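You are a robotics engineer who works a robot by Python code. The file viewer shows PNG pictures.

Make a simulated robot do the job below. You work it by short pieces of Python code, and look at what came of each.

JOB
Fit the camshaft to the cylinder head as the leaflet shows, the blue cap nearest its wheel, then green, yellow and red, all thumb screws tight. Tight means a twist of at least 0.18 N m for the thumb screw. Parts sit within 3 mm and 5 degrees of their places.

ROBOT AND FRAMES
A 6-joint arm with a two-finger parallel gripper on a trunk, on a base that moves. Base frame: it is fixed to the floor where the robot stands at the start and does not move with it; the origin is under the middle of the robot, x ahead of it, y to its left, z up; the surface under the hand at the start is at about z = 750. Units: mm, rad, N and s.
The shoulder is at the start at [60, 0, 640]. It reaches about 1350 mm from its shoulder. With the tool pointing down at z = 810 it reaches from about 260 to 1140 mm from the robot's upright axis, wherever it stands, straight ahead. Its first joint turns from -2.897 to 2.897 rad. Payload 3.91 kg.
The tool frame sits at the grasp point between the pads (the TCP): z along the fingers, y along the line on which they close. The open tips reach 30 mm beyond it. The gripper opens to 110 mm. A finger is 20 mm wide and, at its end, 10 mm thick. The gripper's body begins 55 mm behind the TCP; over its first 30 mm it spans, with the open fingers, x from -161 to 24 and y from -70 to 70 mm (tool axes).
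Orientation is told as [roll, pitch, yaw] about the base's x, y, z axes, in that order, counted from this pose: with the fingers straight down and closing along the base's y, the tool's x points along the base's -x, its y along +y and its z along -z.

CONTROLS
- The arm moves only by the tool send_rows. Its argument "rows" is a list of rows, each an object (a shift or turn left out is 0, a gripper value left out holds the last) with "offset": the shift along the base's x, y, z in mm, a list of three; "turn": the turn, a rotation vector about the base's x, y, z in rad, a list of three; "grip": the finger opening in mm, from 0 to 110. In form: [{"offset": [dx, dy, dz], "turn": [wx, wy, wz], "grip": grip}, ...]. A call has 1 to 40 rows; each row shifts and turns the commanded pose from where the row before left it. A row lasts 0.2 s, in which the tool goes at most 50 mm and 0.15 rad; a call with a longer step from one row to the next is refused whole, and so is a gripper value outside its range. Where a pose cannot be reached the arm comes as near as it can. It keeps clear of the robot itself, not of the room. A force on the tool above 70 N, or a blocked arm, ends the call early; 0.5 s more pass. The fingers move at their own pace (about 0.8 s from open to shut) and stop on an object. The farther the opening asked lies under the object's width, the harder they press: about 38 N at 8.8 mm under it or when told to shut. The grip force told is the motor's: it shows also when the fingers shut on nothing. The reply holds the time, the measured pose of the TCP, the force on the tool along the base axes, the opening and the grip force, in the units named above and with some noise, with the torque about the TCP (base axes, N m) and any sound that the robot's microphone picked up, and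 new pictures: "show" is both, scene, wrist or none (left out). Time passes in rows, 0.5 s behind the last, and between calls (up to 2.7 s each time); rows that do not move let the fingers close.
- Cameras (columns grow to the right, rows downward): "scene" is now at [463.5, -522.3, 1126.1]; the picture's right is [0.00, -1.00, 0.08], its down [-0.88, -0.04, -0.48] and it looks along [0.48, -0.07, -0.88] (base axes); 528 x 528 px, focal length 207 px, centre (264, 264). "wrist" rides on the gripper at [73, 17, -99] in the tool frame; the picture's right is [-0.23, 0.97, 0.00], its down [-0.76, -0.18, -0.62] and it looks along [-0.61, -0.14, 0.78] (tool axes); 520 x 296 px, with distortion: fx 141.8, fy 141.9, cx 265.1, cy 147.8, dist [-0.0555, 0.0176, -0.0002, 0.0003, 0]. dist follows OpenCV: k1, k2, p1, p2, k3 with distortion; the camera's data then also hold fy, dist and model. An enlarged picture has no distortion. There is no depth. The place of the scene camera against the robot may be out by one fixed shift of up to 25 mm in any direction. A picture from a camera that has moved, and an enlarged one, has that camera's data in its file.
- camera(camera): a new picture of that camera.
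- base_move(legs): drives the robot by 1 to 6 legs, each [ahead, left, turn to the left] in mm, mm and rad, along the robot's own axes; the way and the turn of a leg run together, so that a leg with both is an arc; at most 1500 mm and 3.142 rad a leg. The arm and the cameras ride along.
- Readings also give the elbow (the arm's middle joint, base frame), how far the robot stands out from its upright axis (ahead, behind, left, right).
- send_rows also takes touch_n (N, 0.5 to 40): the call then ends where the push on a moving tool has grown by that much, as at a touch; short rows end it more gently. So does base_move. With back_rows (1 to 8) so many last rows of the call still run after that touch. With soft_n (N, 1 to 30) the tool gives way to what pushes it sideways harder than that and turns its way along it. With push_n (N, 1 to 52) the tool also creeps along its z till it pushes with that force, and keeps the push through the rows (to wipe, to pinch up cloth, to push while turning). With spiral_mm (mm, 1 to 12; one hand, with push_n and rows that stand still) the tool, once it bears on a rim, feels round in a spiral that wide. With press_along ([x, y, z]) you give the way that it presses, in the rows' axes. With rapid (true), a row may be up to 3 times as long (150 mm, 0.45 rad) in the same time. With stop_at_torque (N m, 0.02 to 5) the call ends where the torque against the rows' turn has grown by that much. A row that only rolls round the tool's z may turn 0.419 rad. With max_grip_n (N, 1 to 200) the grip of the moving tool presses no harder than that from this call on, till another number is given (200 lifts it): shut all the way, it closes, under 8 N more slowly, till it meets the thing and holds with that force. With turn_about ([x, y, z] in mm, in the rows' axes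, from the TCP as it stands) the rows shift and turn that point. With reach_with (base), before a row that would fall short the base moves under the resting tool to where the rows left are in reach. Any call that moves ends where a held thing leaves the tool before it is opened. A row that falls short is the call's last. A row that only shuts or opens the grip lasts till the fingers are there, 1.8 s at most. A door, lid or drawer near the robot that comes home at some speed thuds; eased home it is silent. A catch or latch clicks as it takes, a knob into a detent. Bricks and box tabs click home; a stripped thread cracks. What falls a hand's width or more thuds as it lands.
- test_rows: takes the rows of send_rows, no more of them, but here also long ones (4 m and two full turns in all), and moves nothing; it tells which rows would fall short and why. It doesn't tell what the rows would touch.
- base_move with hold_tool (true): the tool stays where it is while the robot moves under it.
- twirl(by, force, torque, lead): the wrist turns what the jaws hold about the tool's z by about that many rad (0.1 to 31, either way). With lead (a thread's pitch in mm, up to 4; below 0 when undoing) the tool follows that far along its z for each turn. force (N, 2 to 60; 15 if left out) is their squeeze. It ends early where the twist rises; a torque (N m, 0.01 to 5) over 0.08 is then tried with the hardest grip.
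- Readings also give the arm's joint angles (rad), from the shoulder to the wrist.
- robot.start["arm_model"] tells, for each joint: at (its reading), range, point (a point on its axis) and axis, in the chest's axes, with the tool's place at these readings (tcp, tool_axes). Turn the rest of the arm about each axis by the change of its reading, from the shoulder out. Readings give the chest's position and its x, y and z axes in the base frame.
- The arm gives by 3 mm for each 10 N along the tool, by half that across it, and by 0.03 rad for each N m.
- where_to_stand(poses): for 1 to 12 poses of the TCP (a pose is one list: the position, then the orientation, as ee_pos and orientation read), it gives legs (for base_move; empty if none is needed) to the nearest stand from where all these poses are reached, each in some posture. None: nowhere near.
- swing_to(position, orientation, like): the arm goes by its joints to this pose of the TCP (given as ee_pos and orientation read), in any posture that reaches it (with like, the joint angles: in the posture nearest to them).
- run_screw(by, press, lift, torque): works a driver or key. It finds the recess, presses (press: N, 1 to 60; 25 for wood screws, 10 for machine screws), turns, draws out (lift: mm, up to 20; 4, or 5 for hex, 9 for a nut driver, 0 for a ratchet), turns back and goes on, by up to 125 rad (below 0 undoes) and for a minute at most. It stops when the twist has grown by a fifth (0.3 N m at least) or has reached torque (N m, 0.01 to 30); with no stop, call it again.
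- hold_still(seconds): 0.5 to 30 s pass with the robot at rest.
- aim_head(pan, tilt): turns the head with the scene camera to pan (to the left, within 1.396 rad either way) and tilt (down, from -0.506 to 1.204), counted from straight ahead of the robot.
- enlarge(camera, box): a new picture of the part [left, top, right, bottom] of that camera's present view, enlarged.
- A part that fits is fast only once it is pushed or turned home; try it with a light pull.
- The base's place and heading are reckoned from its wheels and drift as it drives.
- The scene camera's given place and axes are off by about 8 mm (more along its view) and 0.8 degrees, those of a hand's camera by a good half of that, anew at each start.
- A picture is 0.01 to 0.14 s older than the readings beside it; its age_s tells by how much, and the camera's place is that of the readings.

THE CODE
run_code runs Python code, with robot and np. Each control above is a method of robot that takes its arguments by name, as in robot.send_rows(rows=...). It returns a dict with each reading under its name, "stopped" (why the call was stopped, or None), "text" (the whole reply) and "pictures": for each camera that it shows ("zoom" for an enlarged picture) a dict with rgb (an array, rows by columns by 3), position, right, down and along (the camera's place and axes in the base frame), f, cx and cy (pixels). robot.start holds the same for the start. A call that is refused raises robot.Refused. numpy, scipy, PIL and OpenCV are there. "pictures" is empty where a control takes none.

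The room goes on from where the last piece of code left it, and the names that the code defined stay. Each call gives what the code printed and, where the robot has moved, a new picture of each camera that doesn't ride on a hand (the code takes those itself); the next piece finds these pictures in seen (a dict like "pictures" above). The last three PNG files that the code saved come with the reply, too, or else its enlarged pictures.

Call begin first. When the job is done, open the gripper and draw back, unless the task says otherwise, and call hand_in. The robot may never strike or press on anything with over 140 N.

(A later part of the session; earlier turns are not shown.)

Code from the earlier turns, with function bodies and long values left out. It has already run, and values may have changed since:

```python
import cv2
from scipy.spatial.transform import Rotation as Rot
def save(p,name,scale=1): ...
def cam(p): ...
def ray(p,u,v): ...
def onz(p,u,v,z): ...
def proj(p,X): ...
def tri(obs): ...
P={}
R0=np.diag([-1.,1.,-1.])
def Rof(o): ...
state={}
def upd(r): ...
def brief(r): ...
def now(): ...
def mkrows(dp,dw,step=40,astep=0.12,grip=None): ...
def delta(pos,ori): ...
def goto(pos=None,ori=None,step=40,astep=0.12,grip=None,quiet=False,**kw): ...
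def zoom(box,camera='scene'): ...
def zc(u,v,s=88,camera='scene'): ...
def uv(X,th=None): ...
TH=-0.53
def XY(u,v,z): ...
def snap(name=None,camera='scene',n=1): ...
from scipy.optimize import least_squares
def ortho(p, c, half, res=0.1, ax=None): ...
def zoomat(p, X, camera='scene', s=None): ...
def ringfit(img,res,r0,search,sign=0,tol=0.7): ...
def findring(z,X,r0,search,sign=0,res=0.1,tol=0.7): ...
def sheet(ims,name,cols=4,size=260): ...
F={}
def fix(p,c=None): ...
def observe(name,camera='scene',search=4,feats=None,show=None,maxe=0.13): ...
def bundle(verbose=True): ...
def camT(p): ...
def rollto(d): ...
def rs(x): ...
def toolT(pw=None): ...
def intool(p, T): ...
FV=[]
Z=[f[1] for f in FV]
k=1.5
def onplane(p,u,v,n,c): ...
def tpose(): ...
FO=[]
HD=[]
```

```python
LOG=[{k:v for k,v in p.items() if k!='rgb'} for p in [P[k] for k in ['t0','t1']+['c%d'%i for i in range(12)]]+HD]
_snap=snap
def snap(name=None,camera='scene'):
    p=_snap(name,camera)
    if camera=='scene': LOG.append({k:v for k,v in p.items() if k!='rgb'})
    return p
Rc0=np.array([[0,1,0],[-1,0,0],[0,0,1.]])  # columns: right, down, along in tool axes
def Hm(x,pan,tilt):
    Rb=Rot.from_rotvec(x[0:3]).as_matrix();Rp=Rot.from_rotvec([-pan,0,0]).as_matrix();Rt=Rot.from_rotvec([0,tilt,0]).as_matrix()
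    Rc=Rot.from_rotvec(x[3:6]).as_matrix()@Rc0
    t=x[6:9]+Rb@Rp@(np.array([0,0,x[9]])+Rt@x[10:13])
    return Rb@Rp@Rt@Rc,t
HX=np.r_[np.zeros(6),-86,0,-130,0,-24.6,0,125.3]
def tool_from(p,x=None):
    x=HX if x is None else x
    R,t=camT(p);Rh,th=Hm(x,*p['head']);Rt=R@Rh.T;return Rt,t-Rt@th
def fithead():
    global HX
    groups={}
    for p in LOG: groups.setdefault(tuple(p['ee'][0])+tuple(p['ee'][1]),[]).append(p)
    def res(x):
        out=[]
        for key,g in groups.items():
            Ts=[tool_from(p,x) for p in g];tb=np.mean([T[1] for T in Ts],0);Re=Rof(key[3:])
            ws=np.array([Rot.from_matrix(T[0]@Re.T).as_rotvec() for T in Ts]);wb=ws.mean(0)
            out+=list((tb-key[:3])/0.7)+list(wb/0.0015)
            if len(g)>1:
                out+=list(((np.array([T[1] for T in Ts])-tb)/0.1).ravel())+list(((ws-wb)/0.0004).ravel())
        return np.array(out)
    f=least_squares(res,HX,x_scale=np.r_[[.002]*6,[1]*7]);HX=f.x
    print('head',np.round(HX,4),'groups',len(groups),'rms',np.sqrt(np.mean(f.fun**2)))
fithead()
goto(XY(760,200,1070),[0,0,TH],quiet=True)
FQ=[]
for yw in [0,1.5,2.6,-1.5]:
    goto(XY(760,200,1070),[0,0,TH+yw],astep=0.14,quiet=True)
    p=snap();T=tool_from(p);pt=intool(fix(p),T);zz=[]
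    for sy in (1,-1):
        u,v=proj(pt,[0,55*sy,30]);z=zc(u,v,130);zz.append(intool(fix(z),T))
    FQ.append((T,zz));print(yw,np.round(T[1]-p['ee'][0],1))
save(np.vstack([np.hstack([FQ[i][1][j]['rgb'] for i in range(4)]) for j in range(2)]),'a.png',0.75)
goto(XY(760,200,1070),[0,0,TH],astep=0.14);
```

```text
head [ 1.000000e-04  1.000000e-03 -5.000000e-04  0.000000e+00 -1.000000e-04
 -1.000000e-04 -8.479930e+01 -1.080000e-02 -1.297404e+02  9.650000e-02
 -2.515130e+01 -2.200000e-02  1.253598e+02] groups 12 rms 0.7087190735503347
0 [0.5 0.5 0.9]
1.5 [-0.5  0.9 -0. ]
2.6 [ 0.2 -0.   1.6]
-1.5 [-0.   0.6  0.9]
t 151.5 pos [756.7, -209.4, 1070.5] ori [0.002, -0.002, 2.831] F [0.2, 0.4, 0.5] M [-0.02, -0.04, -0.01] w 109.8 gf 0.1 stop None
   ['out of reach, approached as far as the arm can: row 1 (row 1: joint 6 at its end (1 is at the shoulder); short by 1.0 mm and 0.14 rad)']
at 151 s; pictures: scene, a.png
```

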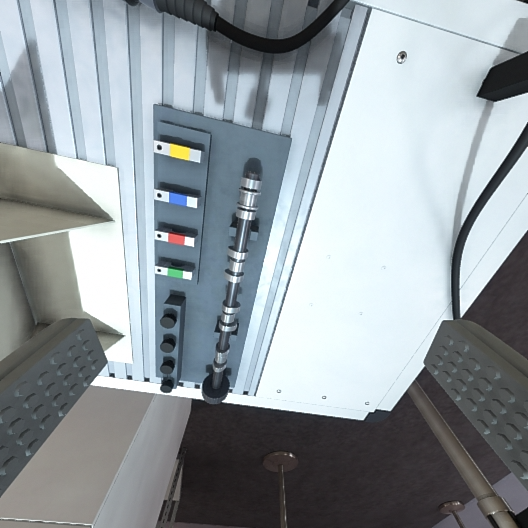

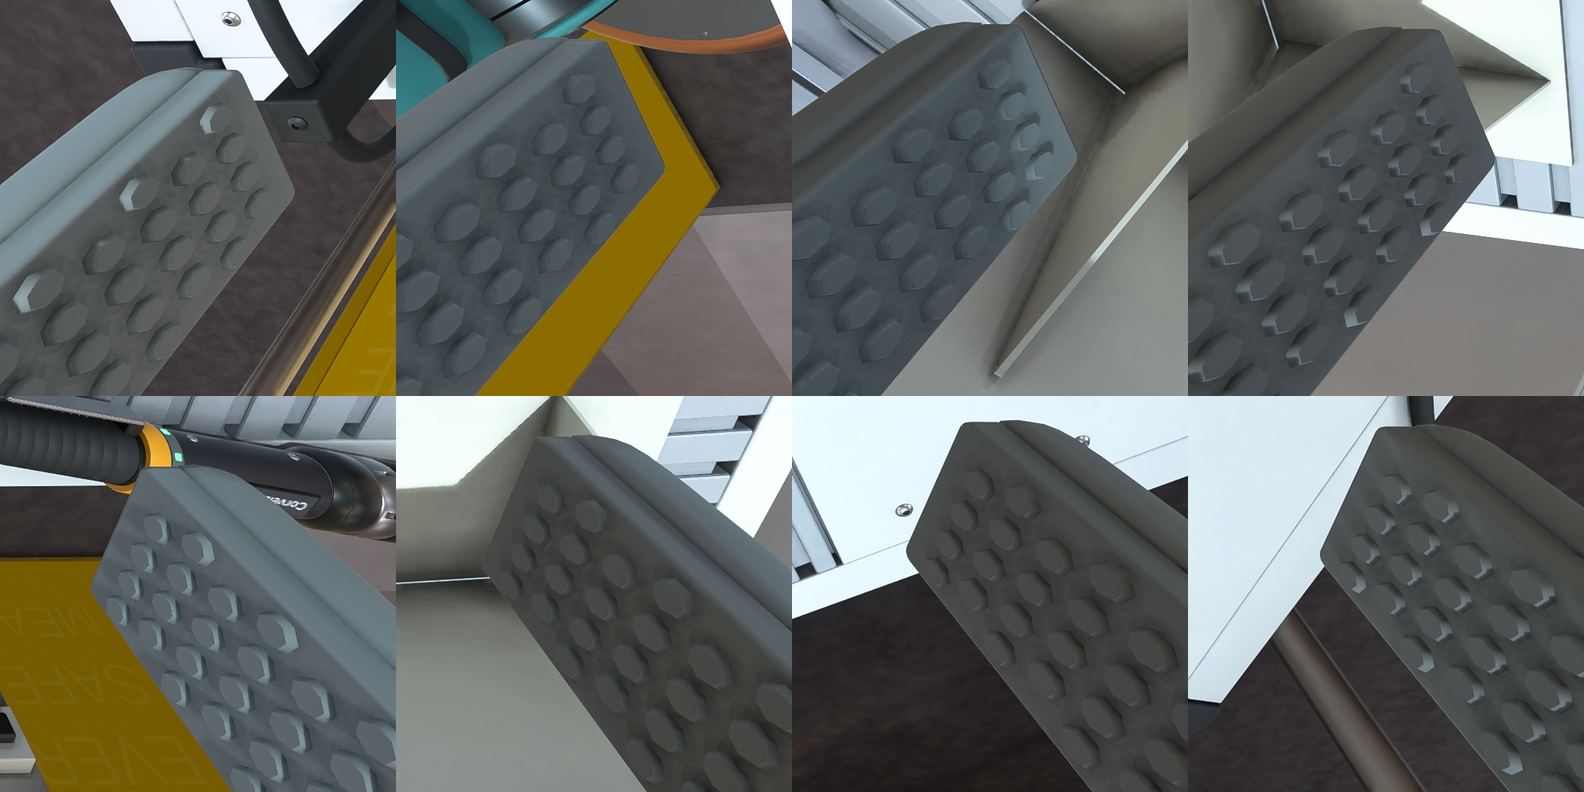

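```python
def tcam(z,head,Rt,S):
    Rh,th=Hm(HX,*head);q=dict(z);q['position']=th;q['right'],q['down'],q['along']=Rh.T;q['cam']='scene'
    q=_fix(q);q['position']=q['position']+Rt.T@S;return q
_fix=fix
D=[]
px=[[(241,71),(295,191),(147,71),(91,192)],[(211,41),(269,168),(145,41),(92,175)],[(229,26),(286,156),(171,27),(114,157)],[(253,30),(307,158),(190,32),(132,160)]]
for (T,zz),q in zip(FQ,px):
    for j,(sx,sy) in enumerate([(-1,1),(1,1),(-1,-1),(1,-1)]):
        D.append((zz[j//2],LOG[-1]['head'],T[0],sx,sy,109.8,np.array(q[j])/0.75))
Rt=Rof([-0.002,-0.005,-0.532]);hh=[(0,0.419),(0.251,0.351),(-0.248,0.351),(0,0.248)]
for i,j,sx,sy,q in [(0,0,-1,1,(322,89)),(1,0,-1,1,(295,99)),(0,0,1,1,(399,248)),(1,0,1,1,(307,252)),(0,1,-1,-1,(176,85)),(2,1,-1,-1,(210,102)),(0,1,1,-1,(107,245))]:
    D.append((FO[i][j],hh[i],Rt,sx,sy,109.8,np.array(q,float)))
for i,sx,sy,q in [(0,-1,1,(227,208)),(3,-1,1,(218,378)),(2,-1,1,(331,189)),(1,-1,1,(47,110)),(0,-1,-1,(538,209)),(3,-1,-1,(545,377)),(1,-1,-1,(415,184)),(2,-1,-1,(714,113)),(1,1,-1,(335,378)),(2,1,1,(419,383))]:
    D.append((FV[i][1],hh[i],Rt,sx,sy,20.2,np.array(q)/1.5))
def rs(x):
    out=[]
    for z,h,Rt,sx,sy,g,q in D:
        c=tcam(z,h,Rt,x[:3]);X=np.array([x[3]+sx*x[5],x[4]+sy*(g/2+x[6]),30.]);X[:2]+=x[7]*np.array([-X[1],X[0]])
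        out+=list((proj(c,X)-q)/c['f']*((X-c['position'])@c['along']))
    return np.array(out)
f=least_squares(rs,[3,0,9,0,0,9.5,0.8,0],loss='soft_l1',f_scale=0.2);print(np.round(f.x,4),f.fun.std());print(np.round(f.fun.reshape(-1,2).T,1))
def yawrel():
    q=state['r']['joint angles'];return -(q[0]+q[6])+state['r']['robot x, y, heading'][2]-TH
rollto(-yawrel());brief(now());print(yawrel())
```

```text
[ 1.7139 -2.5908 10.0848  0.0448 -0.2163  9.3723  0.7621 -0.    ] 0.24535486601532683
[[-0.3 -0.2 -0.5 -0.1 -0.2  0.  -0.4 -0.6 -0.1  0.1  0.1  0.  -0.1  0.1
   0.1 -0.1  0.2  0.5 -0.1  0.5  0.1 -0.2  0.   0.2  0.1 -0.2  0.1  0.2
  -0.1  0.4  0.1  0.2 -0.2]
 [-0.1  0.1  0.  -0.1 -0.1 -0.   0.1 -0.9  0.   0.1  0.1 -0.1  0.1  0.3
   0.1  0.   0.3  0.   0.6 -0.2  0.4 -0.   0.4 -0.1  0.1 -0.1 -0.3 -0.1
   0.1 -0.1 -0.1 -0.3 -0.1]]
t 155.8 pos [758.2, -209.9, 1071.1] ori [0.002, 0.001, -0.528] F [-0.3, -0.6, -0.2] M [0.03, -0.03, -0.01] w 109.8 gf 0.1 stop None
   ['mean force: [0.1, -0.07, 0.16]']
0.0010000000000000009
at 156 s; pictures: scene
```

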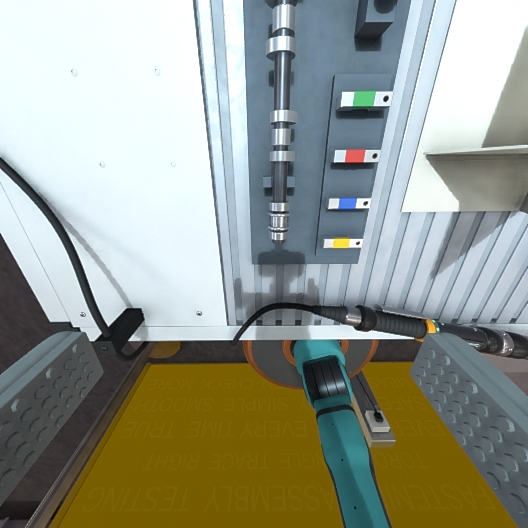

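```python
SH=f.x[:3].copy()
def fix(p,c=None):
    q=_fix(p,c)
    if (p.get('cam') or ('wrist' if 'dist' in p else 'scene'))=='scene': q['position']=q['position']+SH
    return q
for k in F:F[k]=F[k]+SH
fithead()
for k in F:print(k,uv(F[k]))
def look(name=None,wait=True):
    if wait: now()
    r=state['r'];p=robot.camera(camera='scene')['pictures']['scene']
    p['ee']=(r['ee_pos'],r['orientation']);p['q']=r['joint angles'];p['head']=r['head pan, tilt']
    if name:P[name]=p
    return p
def uvx(X):
    X=np.array(X,float);c,s=np.cos(TH),np.sin(TH);return np.array([c*X[0]+s*X[1],-s*X[0]+c*X[1],X[2]])
def true(wait=False):
    R,t=tool_from(look(wait=wait));return R,t
def Rtool(yaw,roll=0,pitch=0):
    # yaw relative to the bench; roll about bench u, pitch about bench v
    return Rot.from_euler('z',TH).as_matrix()@Rot.from_euler('xy',[roll,pitch]).as_matrix()@Rot.from_euler('z',yaw).as_matrix()@R0
def tell(T=None):
    R,t=T or true();e=Rot.from_matrix(Rot.from_euler('z',-TH).as_matrix()@R@R0).as_euler('zxy');r=state['r']
    print('TCP',np.round(uvx(t),2),'yaw,roll,pitch',np.round(e,4),'F',uv(r['wrist_force']),'M',np.round(uvx(r['moment']),2),'w',r['grip_width'],'gf',r['grasp_force'],'t',r['clock'],r['stopped'] or '')
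def extra(r):
    e=[l for l in r['text'].split('\n') if not any(l.startswith(k) for k in ['clock','ee_pos','orientation','wrist_force','moment','grip_width','grasp_force','joint angles','elbow','robot x','stands out','chest','head pan','joints allow','mean force'])]
    if e or r['stopped']: print('   !',r['stopped'],e)
def rows_(rows,**kw):
    r=upd(robot.send_rows(rows=rows,**kw));extra(r);return r
def mv(u,v,z,yaw=0,roll=0,pitch=0,step=40,astep=0.12,tol=None,atol=0.003,it=6,quiet=False,grip=None,**kw):
    tgt=XY(u,v,z);Rg=Rtool(yaw,roll,pitch)
    for i in range(it if tol else 1):
        R,t=true();dp=tgt-t;dw=Rot.from_matrix(Rg@R.T).as_rotvec()
        if i==0 and abs(yaw-yawrel())>2.8:
            raise Exception('split the turn')
        if tol and np.linalg.norm(dp)<tol and np.linalg.norm(dw)<atol: break
        if i>0: dp=dp*0.8;dw=dw*0.8
        rows=mkrows(dp,dw,step,astep,grip)
        while rows:
            r=rows_(rows[:40],**kw);rows=rows[40:]
            if r['stopped'] or 'out of reach' in r['text']: tell();return False
    if not quiet: tell()
    return True
def head(pan,tilt):
    r=upd(robot.aim_head(pan=pan,tilt=tilt));extra(r)
def zf(p,X,s=88):
    z=zoomat(fix(p),X,'scene',s);return None if z is None else fix(z)
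def grid(im,c,half,res,step=5,col=(255,255,0)):
    # ticks of bench coordinates on an ortho picture (default axes)
    hx,hy=(half,half) if np.isscalar(half) else half;c=uvx(c);im=im.copy()
    for v in np.arange(np.ceil((c[1]-hx)/step)*step,c[1]+hx,step):
        x=int(round((c[1]-v+hx)/res));cv2.line(im,(x,0),(x,10),col,1)
        if round(v/step)%2==0:cv2.putText(im,'%g'%v,(x-14,24),0,0.4,col,1,cv2.LINE_AA)
    for u in np.arange(np.ceil((c[0]-hy)/step)*step,c[0]+hy,step):
        y=int(round((c[0]-u+hy)/res));cv2.line(im,(0,y),(10,y),col,1)
        if round(u/step)%2==0:cv2.putText(im,'%g'%u,(12,y+4),0,0.4,col,1,cv2.LINE_AA)
    return im
head(0,0)
SV=[]
for (u,v) in [(740,175),(940,178),(940,260),(740,260),(640,175)]:
    mv(u-108,v,1000 if u>700 else 1000,quiet=True);p=look()
    zs=[zf(p,XY(uu,178,795),s=110) for uu in (745,845,945,1045,1130)]
    SV.append((fix(p),zs));print(uv(fix(p)['position']))
save(SV[1][0],'a.png',2);save(SV[2][0],'b.png',2)
```

```text
head [-1.000000e-04  7.000000e-04 -1.000000e-04 -0.000000e+00 -1.000000e-04
 -1.000000e-04 -8.482020e+01 -3.070000e-02 -1.299688e+02  9.470000e-02
 -2.513370e+01 -8.700000e-03  1.253594e+02] groups 16 rms 0.7434178425265734
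s1 [983.4  80.3 808.1]
s2 [1043.4   81.3  808. ]
s3 [1103.4   82.3  808. ]
s4 [1163.4   83.2  807.9]
hG [893.7  56.4 788.8]
hR [833.7  55.4 788.8]
hB [773.8  54.5 788.9]
hY [713.8  53.5 788.9]
[ 740.3  171.9 1020.2]
[ 940.5  181.1 1021.1]
[ 937.7  255.4 1018.8]
[ 744.3  259.  1025.4]
[ 641.5  172.7 1017.3]
at 166 s; pictures: scene, a.png, b.png
```

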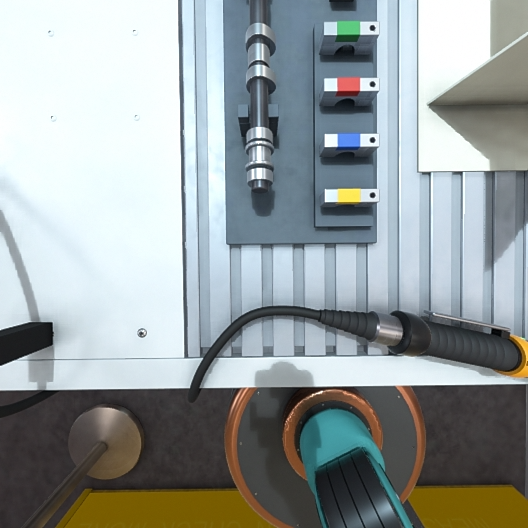

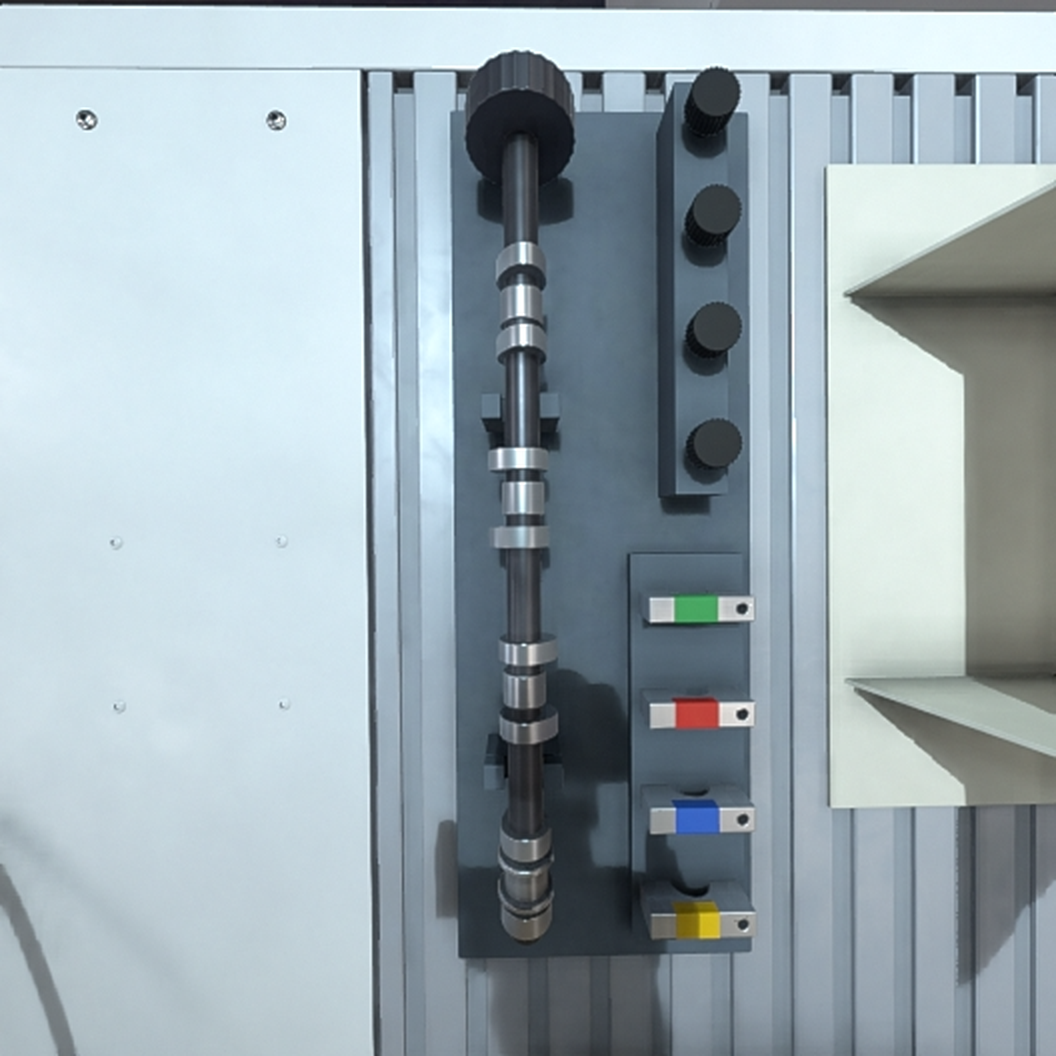

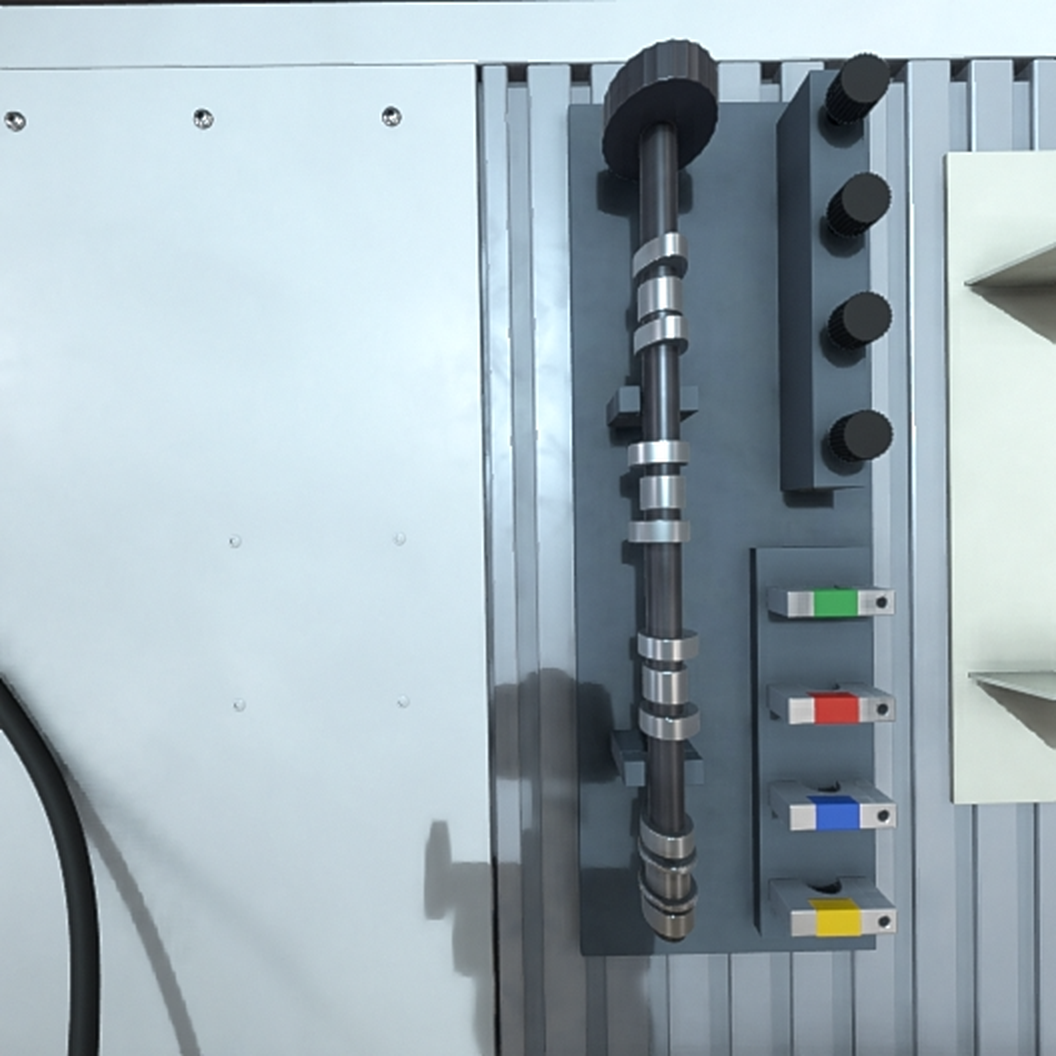

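```python
ims=[]
for i,j,uu in [(0,0,745),(3,0,745),(1,2,935),(2,2,935)]:
    c=XY(uu,181,795);im=ortho(SV[i][1][j],c,(22,50),0.1);ims.append(grid(im,c,(22,50),0.1))
save(np.hstack(ims),'a.png')
```

```text
at 166 s; pictures: a.png
```

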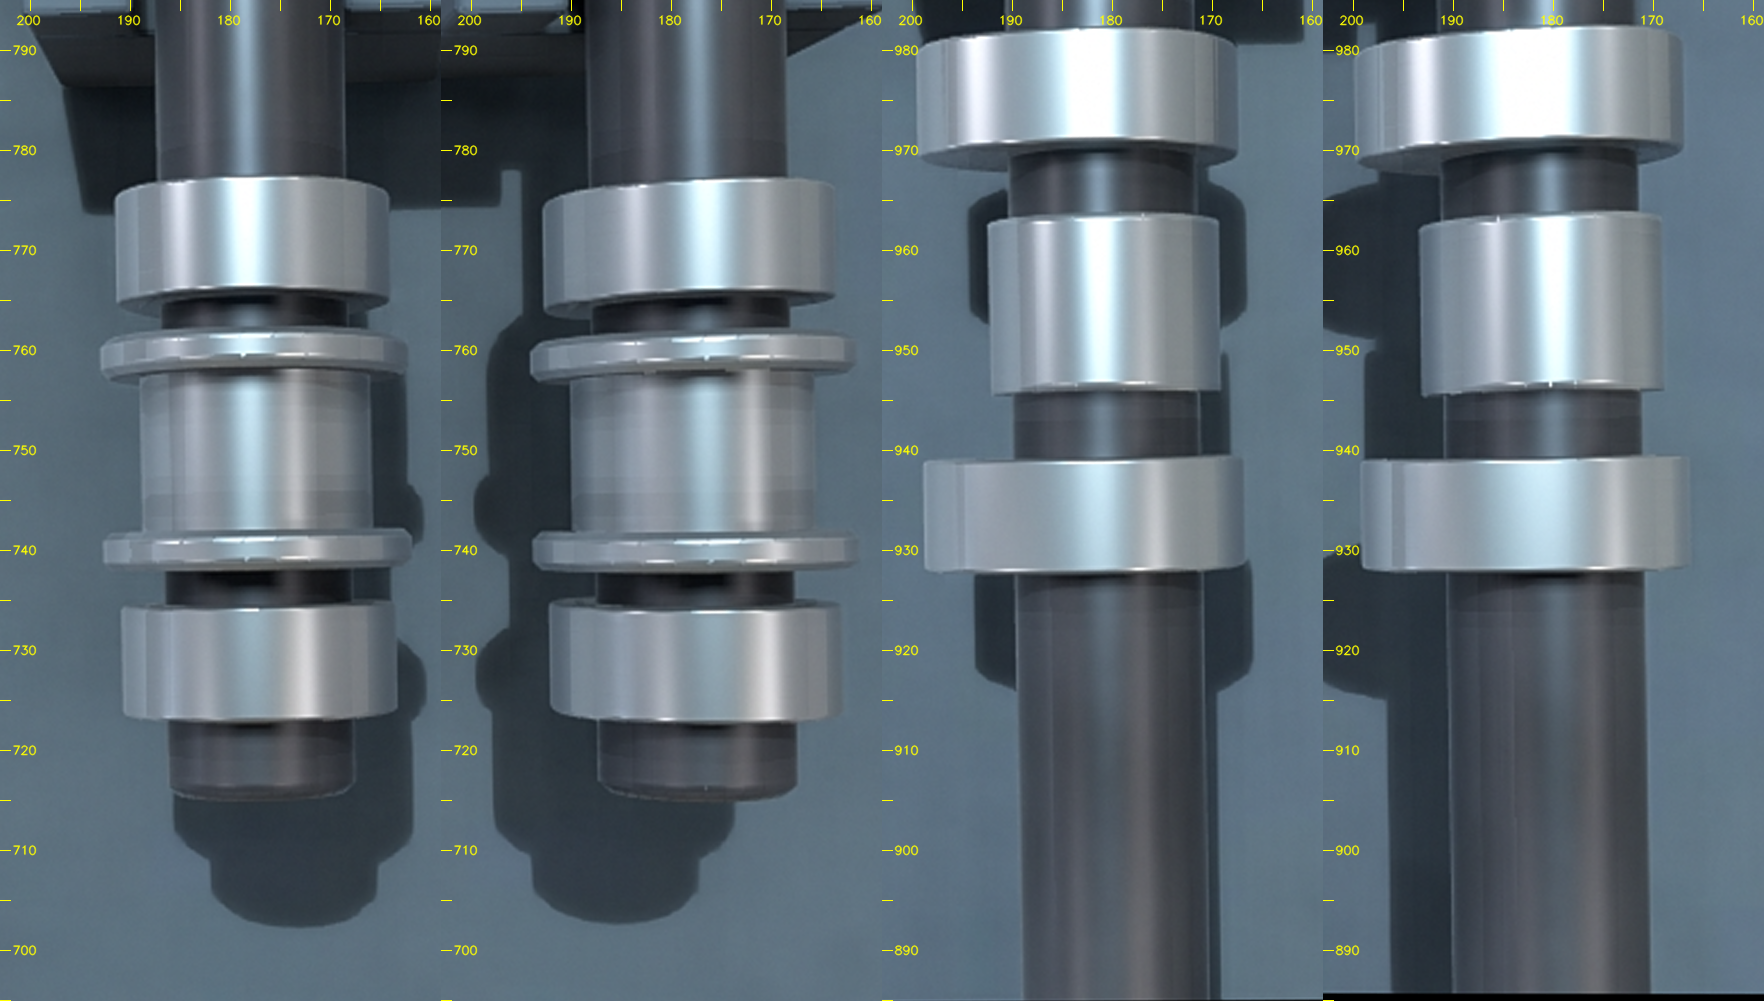

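```python
def T2(*a):
    X,e=tri([(p,u/2,v/2) for p,(u,v) in a]);return uv(X),e
print('rest',T2((SV[1][0],(482,394)),(SV[2][0],(620,388))),T2((SV[1][0],(560,419)),(SV[2][0],(698,412))))
print('rack',T2((SV[1][0],(674,494)),(SV[2][0],(814,488))))
print('cap plate',T2((SV[1][0],(631,553)),(SV[2][0],(757,548))))
print('tray',T2((SV[1][0],(459,957)),(SV[2][0],(582,954))))
ims=[]
for i,j,uu in [(1,3,1025),(2,3,1025),(1,4,1130),(2,4,1130)]:
    c=XY(uu,182,793.3);im=ortho(SV[i][1][j],c,(35,55),0.16);ims.append(grid(im,c,(35,55),0.16))
save(np.hstack(ims),'a.png')
mv(600,100,1080,quiet=True);mv(600,-380,1080,quiet=True)
mv(640,-385,1010);p=look('h1');save(p,'b.png',2)
```

```text
rest (array([1011.9,  203.8,  792.2]), array([0., 0.])) (array([999.1, 160.7, 791.2]), array([0.1, 0.1]))
rack (array([957.7,  97.1, 792. ]), array([0.3, 0.3]))
cap plate (array([923.2, 113.9, 766.3]), array([0.2, 0.2]))
tray (array([663.1, 219.4, 757. ]), array([0.2, 0.2]))
TCP [ 640.37 -385.03 1007.26] yaw,roll,pitch [ 0.0006 -0.0056  0.0037] F [-0.2 -0.8 -0.9] M [0.03 0.02 0.02] w 109.8 gf 0.1 t 173.3
at 174 s; pictures: scene, a.png, b.png
```

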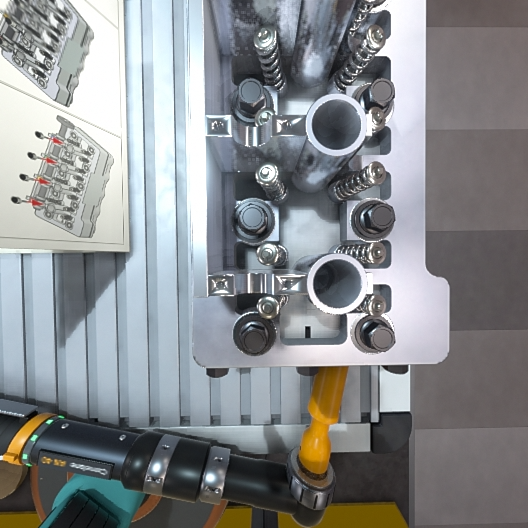

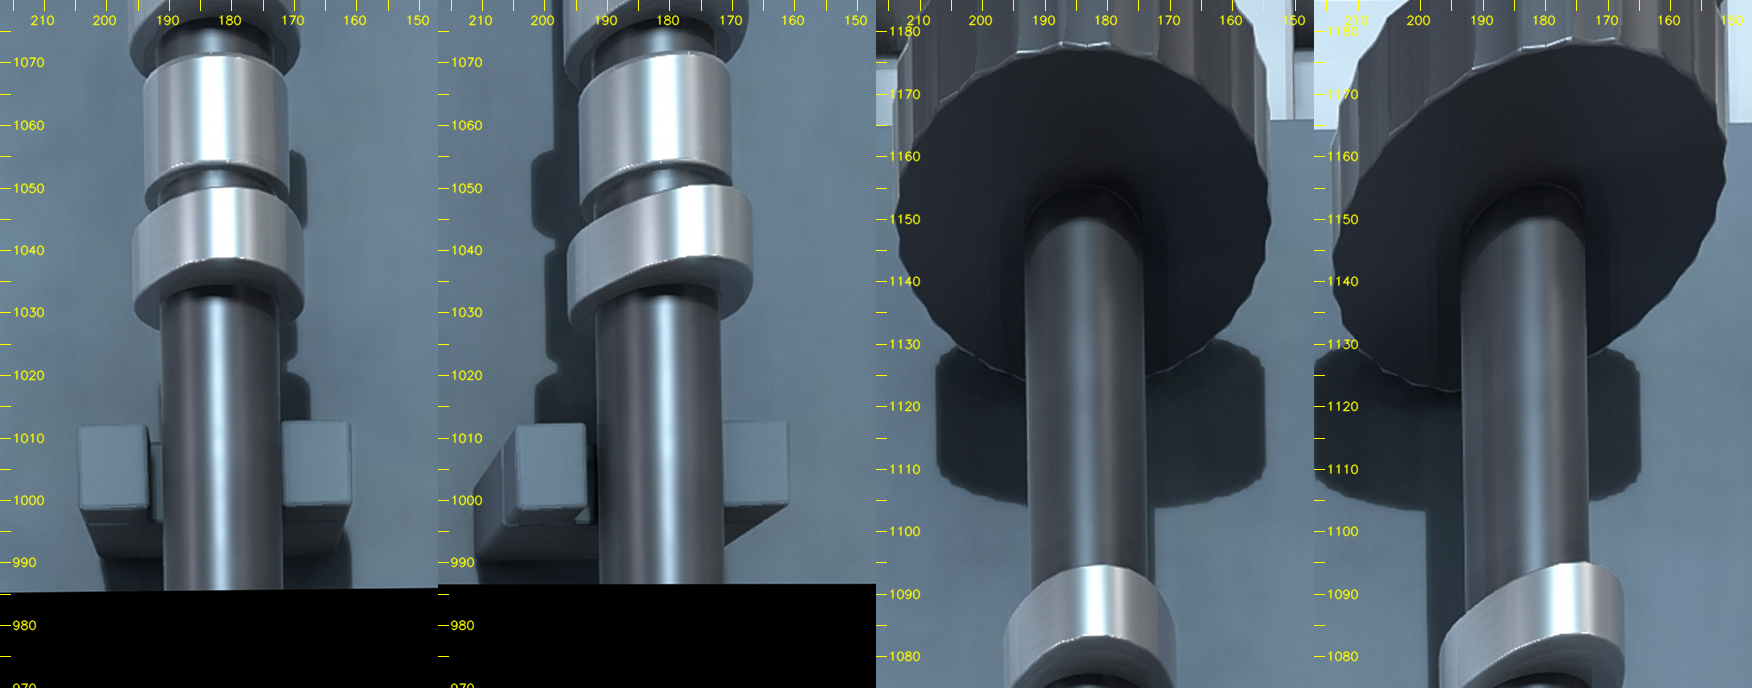

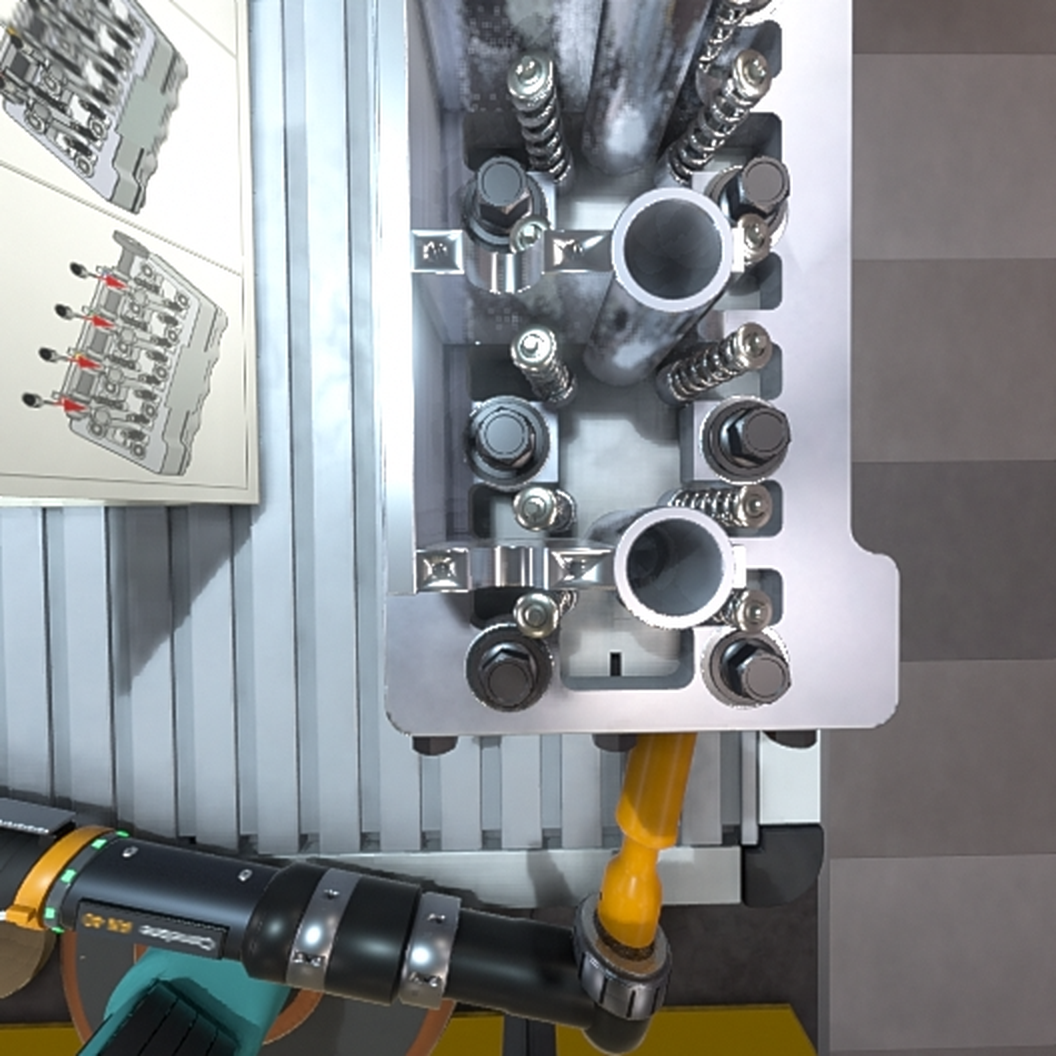

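```python
HV=[]
def hview():
    p=look();pf=fix(p)
    zs=[zf(p,XY(737+102.4*i,-380+1.7*i,893),s=110 if abs(uvx(pf['position'])[0]-737-102.4*i)<60 else 88) for i in range(4)]
    HV.append((pf,zs));print(uv(pf['position']))
hview()
for (u,v) in [(840,-380),(940,-378),(1040,-376),(990,-440),(790,-440)]:
    mv(u-108,v,1010,quiet=True);hview()
print('tube0',T2((HV[0][0],(675,567)),(HV[0][0],(675,567.1)))[1])
save(np.hstack([HV[0][1][0]['rgb'],HV[1][1][0]['rgb'],HV[5][1][0]['rgb']]),'a.png')
save(HV[2][0],'b.png',2)
```

```text
[ 749.1 -386.9 1027. ]
[ 839.6 -381.  1030.8]
[ 942.  -379.7 1033.2]
[1042.9 -377.7 1030.8]
[ 987.5 -441.2 1029.5]
[ 790.3 -441.6 1029.9]
tube0 [0. 0.]
at 183 s; pictures: scene, a.png, b.png
```

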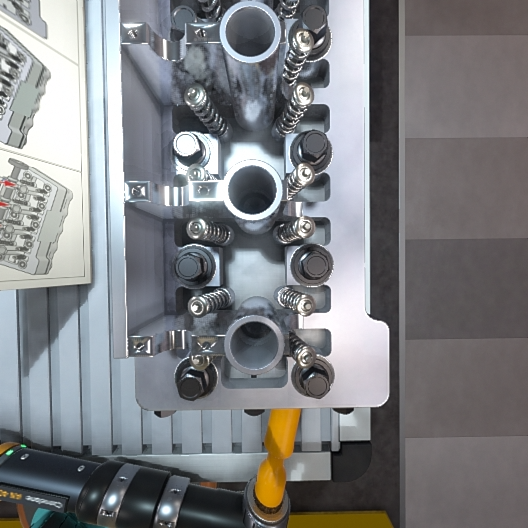

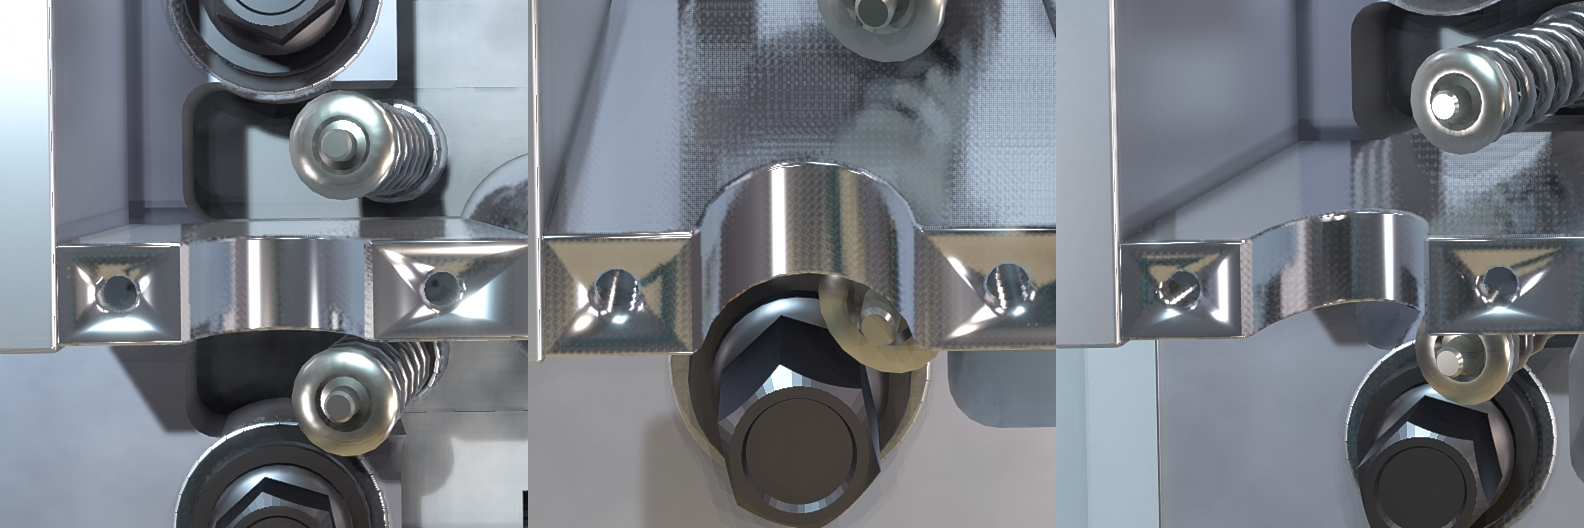

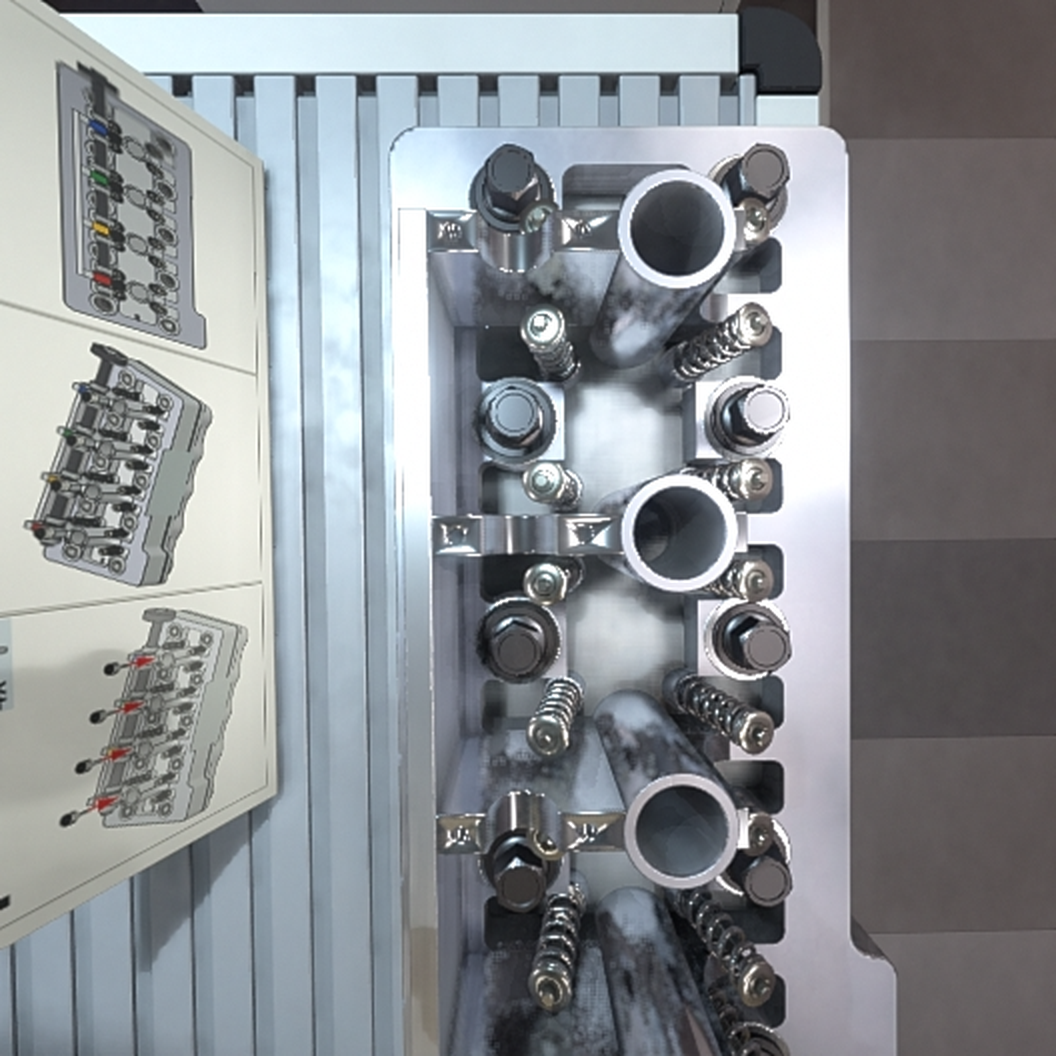

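```python
def T1(*a):
    X,e=tri([(p,u,v) for p,(u,v) in a]);return uv(X),e
print('dowel0',T1((HV[0][1][0],(119,294)),(HV[1][1][0],(618-528,290)),(HV[5][1][0],(1178-1056,290))))
print('thread0',T1((HV[0][1][0],(443,290)),(HV[1][1][0],(1008-528,286)),(HV[5][1][0],(1496-1056,286))))
print('wall top',T1((HV[0][1][0],(54,350)),(HV[1][1][0],(541-528,360)),(HV[5][1][0],(1119-1056,345))))
print('valve',T1((HV[0][1][0],(338,148)),(HV[1][1][0],(872-528,12)),(HV[5][1][0],(1444-1056,105))))
print('bolt',T1((HV[1][1][0],(797-528,454)),(HV[0][0],(253.5,341))))
print('tube1',T2((HV[0][0],(672,247)),(HV[2][0],(681,830))))
ims=[]
for i,vs in enumerate([(0,5),(1,5),(2,4),(3,4)]):
    row=[]
    for j in vs:
        c=XY(734.5+102.4*i,-381+1.7*i,890);im=ortho(HV[j][1][i],c,(38,11),0.1);row.append(grid(im,c,(38,11),0.1))
    ims.append(np.hstack(row))
save(np.vstack(ims[::-1]),'a.png')
```

```text
dowel0 (array([ 733. , -360.5,  892.4]), array([0.2, 0.3, 0.3]))
thread0 (array([ 733.7, -404.3,  892.5]), array([0.2, 0.2, 0.3]))
wall top (array([ 725.2, -351.9,  892.3]), array([0.1, 0.2, 0.1]))
valve (array([ 753.7, -390.2,  871.8]), array([0.4, 0.2, 0.4]))
bolt (array([ 682.4, -380.7,  856.3]), array([0., 0.]))
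tube1 (array([ 837.2, -434.1,  893.2]), array([0., 0.]))
at 183 s; pictures: a.png
```

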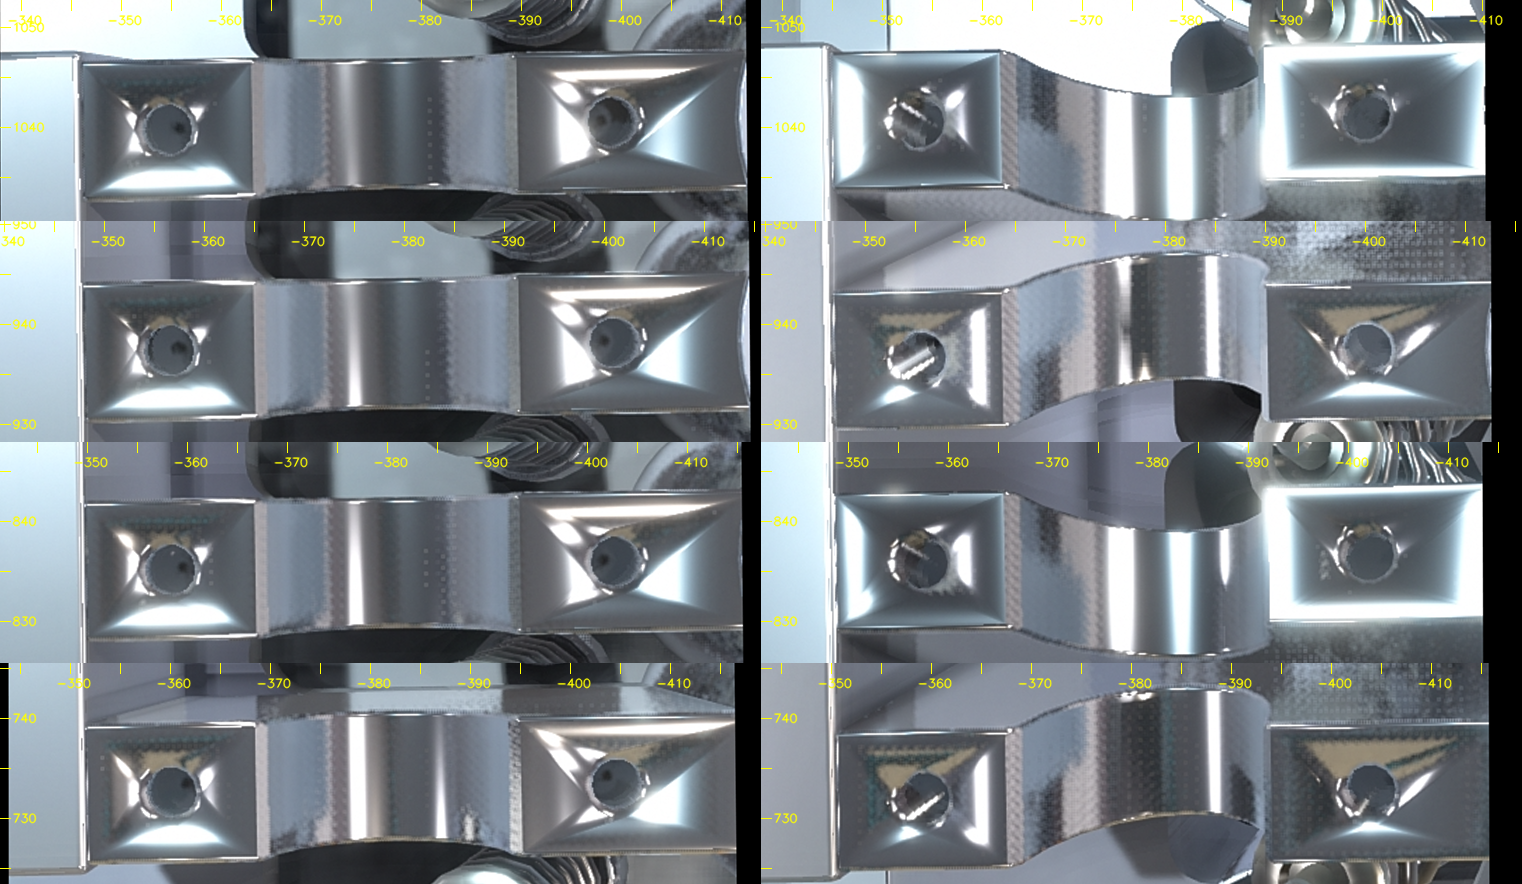

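```python
picks={3:[(168,129),(614,123),(153,119),(603,115)],2:[(170,129),(617,122),(155,136),(605,128)],1:[(170,126),(617,119),(157,118),(606,112)],0:[(171,128),(617,122),(158,135),(605,129)]}
HO={}
for i,vs in enumerate([(0,5),(1,5),(2,4),(3,4)]):
    c=XY(734.5+102.4*i,-381+1.7*i,890)
    for h in (0,1):
        ob=[]
        for n,j in enumerate(vs):
            x,y=picks[i][2*n+h];X=c+(x*0.1-38)*XY(0,-1,0)+(y*0.1-11)*XY(-1,0,0);ob.append((HV[j][1][i],*proj(HV[j][1][i],X)))
        X,e=tri(ob);HO[i,h]=uvx(X);print(i,h,np.round(uvx(X),2),e)
def model(x,i,h):
    a=x[2];U=np.array([np.cos(a),np.sin(a)]);V=np.array([-np.sin(a),np.cos(a)])
    return np.r_[x[:2]+U*x[3]*i+V*x[4]*(0.5-h),x[5]]
f=least_squares(lambda x:np.concatenate([model(x,*k)-v for k,v in HO.items()]),[733,-382,0.016,102.4,44,892]);HM=f.x;print(np.round(HM,4),np.round(f.fun.reshape(-1,3),2))
ims=[]
for i in range(4):
    c=XY(*(model(HM,i,0)+model(HM,i,1))/2);ims.append(grid(ortho(HV[i][1][i],c,(36,11),0.1),c,(36,11),0.1))
save(np.vstack(ims[::-1]),'a.png')
```

```text
0 0 [ 733.14 -360.61  892.94] [0.1 0.1]
0 1 [ 733.68 -404.29  892.77] [0.1 0.1]
1 0 [ 835.31 -358.66  892.64] [0.1 0.1]
1 1 [ 836.   -402.59  892.29] [0.1 0.1]
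2 0 [ 937.62 -356.97  892.86] [0.2 0.2]
2 1 [ 938.26 -400.87  892.39] [0.1 0.1]
3 0 [1039.78 -355.09  892.88] [0.1 0.1]
3 1 [1040.39 -398.92  892.21] [0.1 0.1]
[ 7.334238e+02 -3.824395e+02  1.750000e-02  1.022480e+02  4.383980e+01
  8.926238e+02] [[-0.1   0.09 -0.32]
 [ 0.13 -0.06 -0.15]
 [-0.03 -0.07 -0.02]
 [ 0.04  0.03  0.33]
 [-0.12  0.03 -0.24]
 [ 0.01  0.1   0.24]
 [-0.04 -0.05 -0.25]
 [ 0.11 -0.06  0.41]]
at 183 s; pictures: a.png
```

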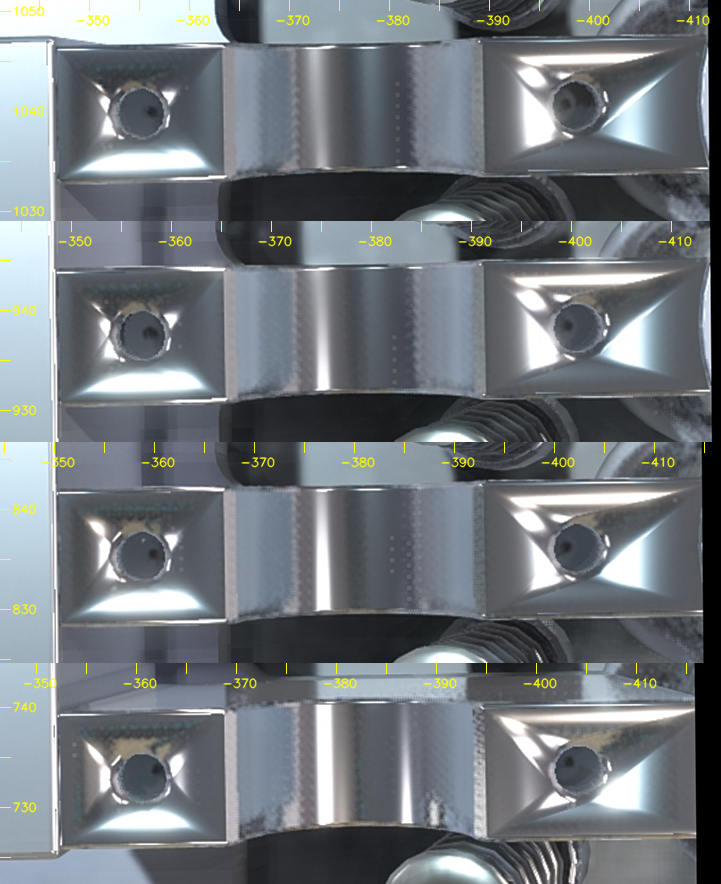

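```python
DOW=[XY(*model(HM,i,0)) for i in range(4)];THR=[XY(*model(HM,i,1)) for i in range(4)]
COL=XY(749.7,177.45,793.3);J2=XY(954.6,180.7,793.3)
TH=-0.53+0.0172
SEAT=[(DOW[i]+THR[i])/2+XY(0,0.5,0) for i in range(4)]
for i in range(4):print(np.round(uvx(DOW[i]),2),np.round(uvx(THR[i]),2),np.round(uvx(SEAT[i]),2))
print(uvx(COL),uvx(J2))
for k in F:print(k,np.round(uvx(F[k]),2))
mv(680,-400,1100,quiet=True);head(0,0.42)
mv(917,164.4,1100,quiet=True,grip=40)
mv(917,164.4,880,tol=0.7)
p=look();save(p,'a.png',2)
```

```text
[ 726.73 -373.08  892.62] [ 726.74 -416.92  892.62] [ 726.74 -394.5   892.62]
[ 828.98 -373.04  892.62] [ 828.99 -416.88  892.62] [ 828.99 -394.46  892.62]
[ 931.23 -373.01  892.62] [ 931.24 -416.85  892.62] [ 931.23 -394.43  892.62]
[1033.47 -372.98  892.62] [1033.49 -416.82  892.62] [1033.48 -394.4   892.62]
[752.64109662 164.52954804 793.3       ] [957.5666858  164.25496108 793.3       ]
s1 [984.66  63.38 808.05]
s2 [1044.64   63.33  808.02]
s3 [1104.64   63.28  807.97]
s4 [1164.66   63.21  807.91]
hG [894.54  41.   788.79]
hR [834.54  41.08 788.81]
hB [774.62  41.17 788.92]
hY [714.63  41.23 788.93]
TCP [916.84 164.95 880.5 ] yaw,roll,pitch [ 0.0019 -0.0059  0.001 ] F [ 0.1 -0.4 -0.4] M [-0.01  0.03  0.03] w 40.1 gf 0.0 t 194.1
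at 195 s; pictures: scene, a.png
```

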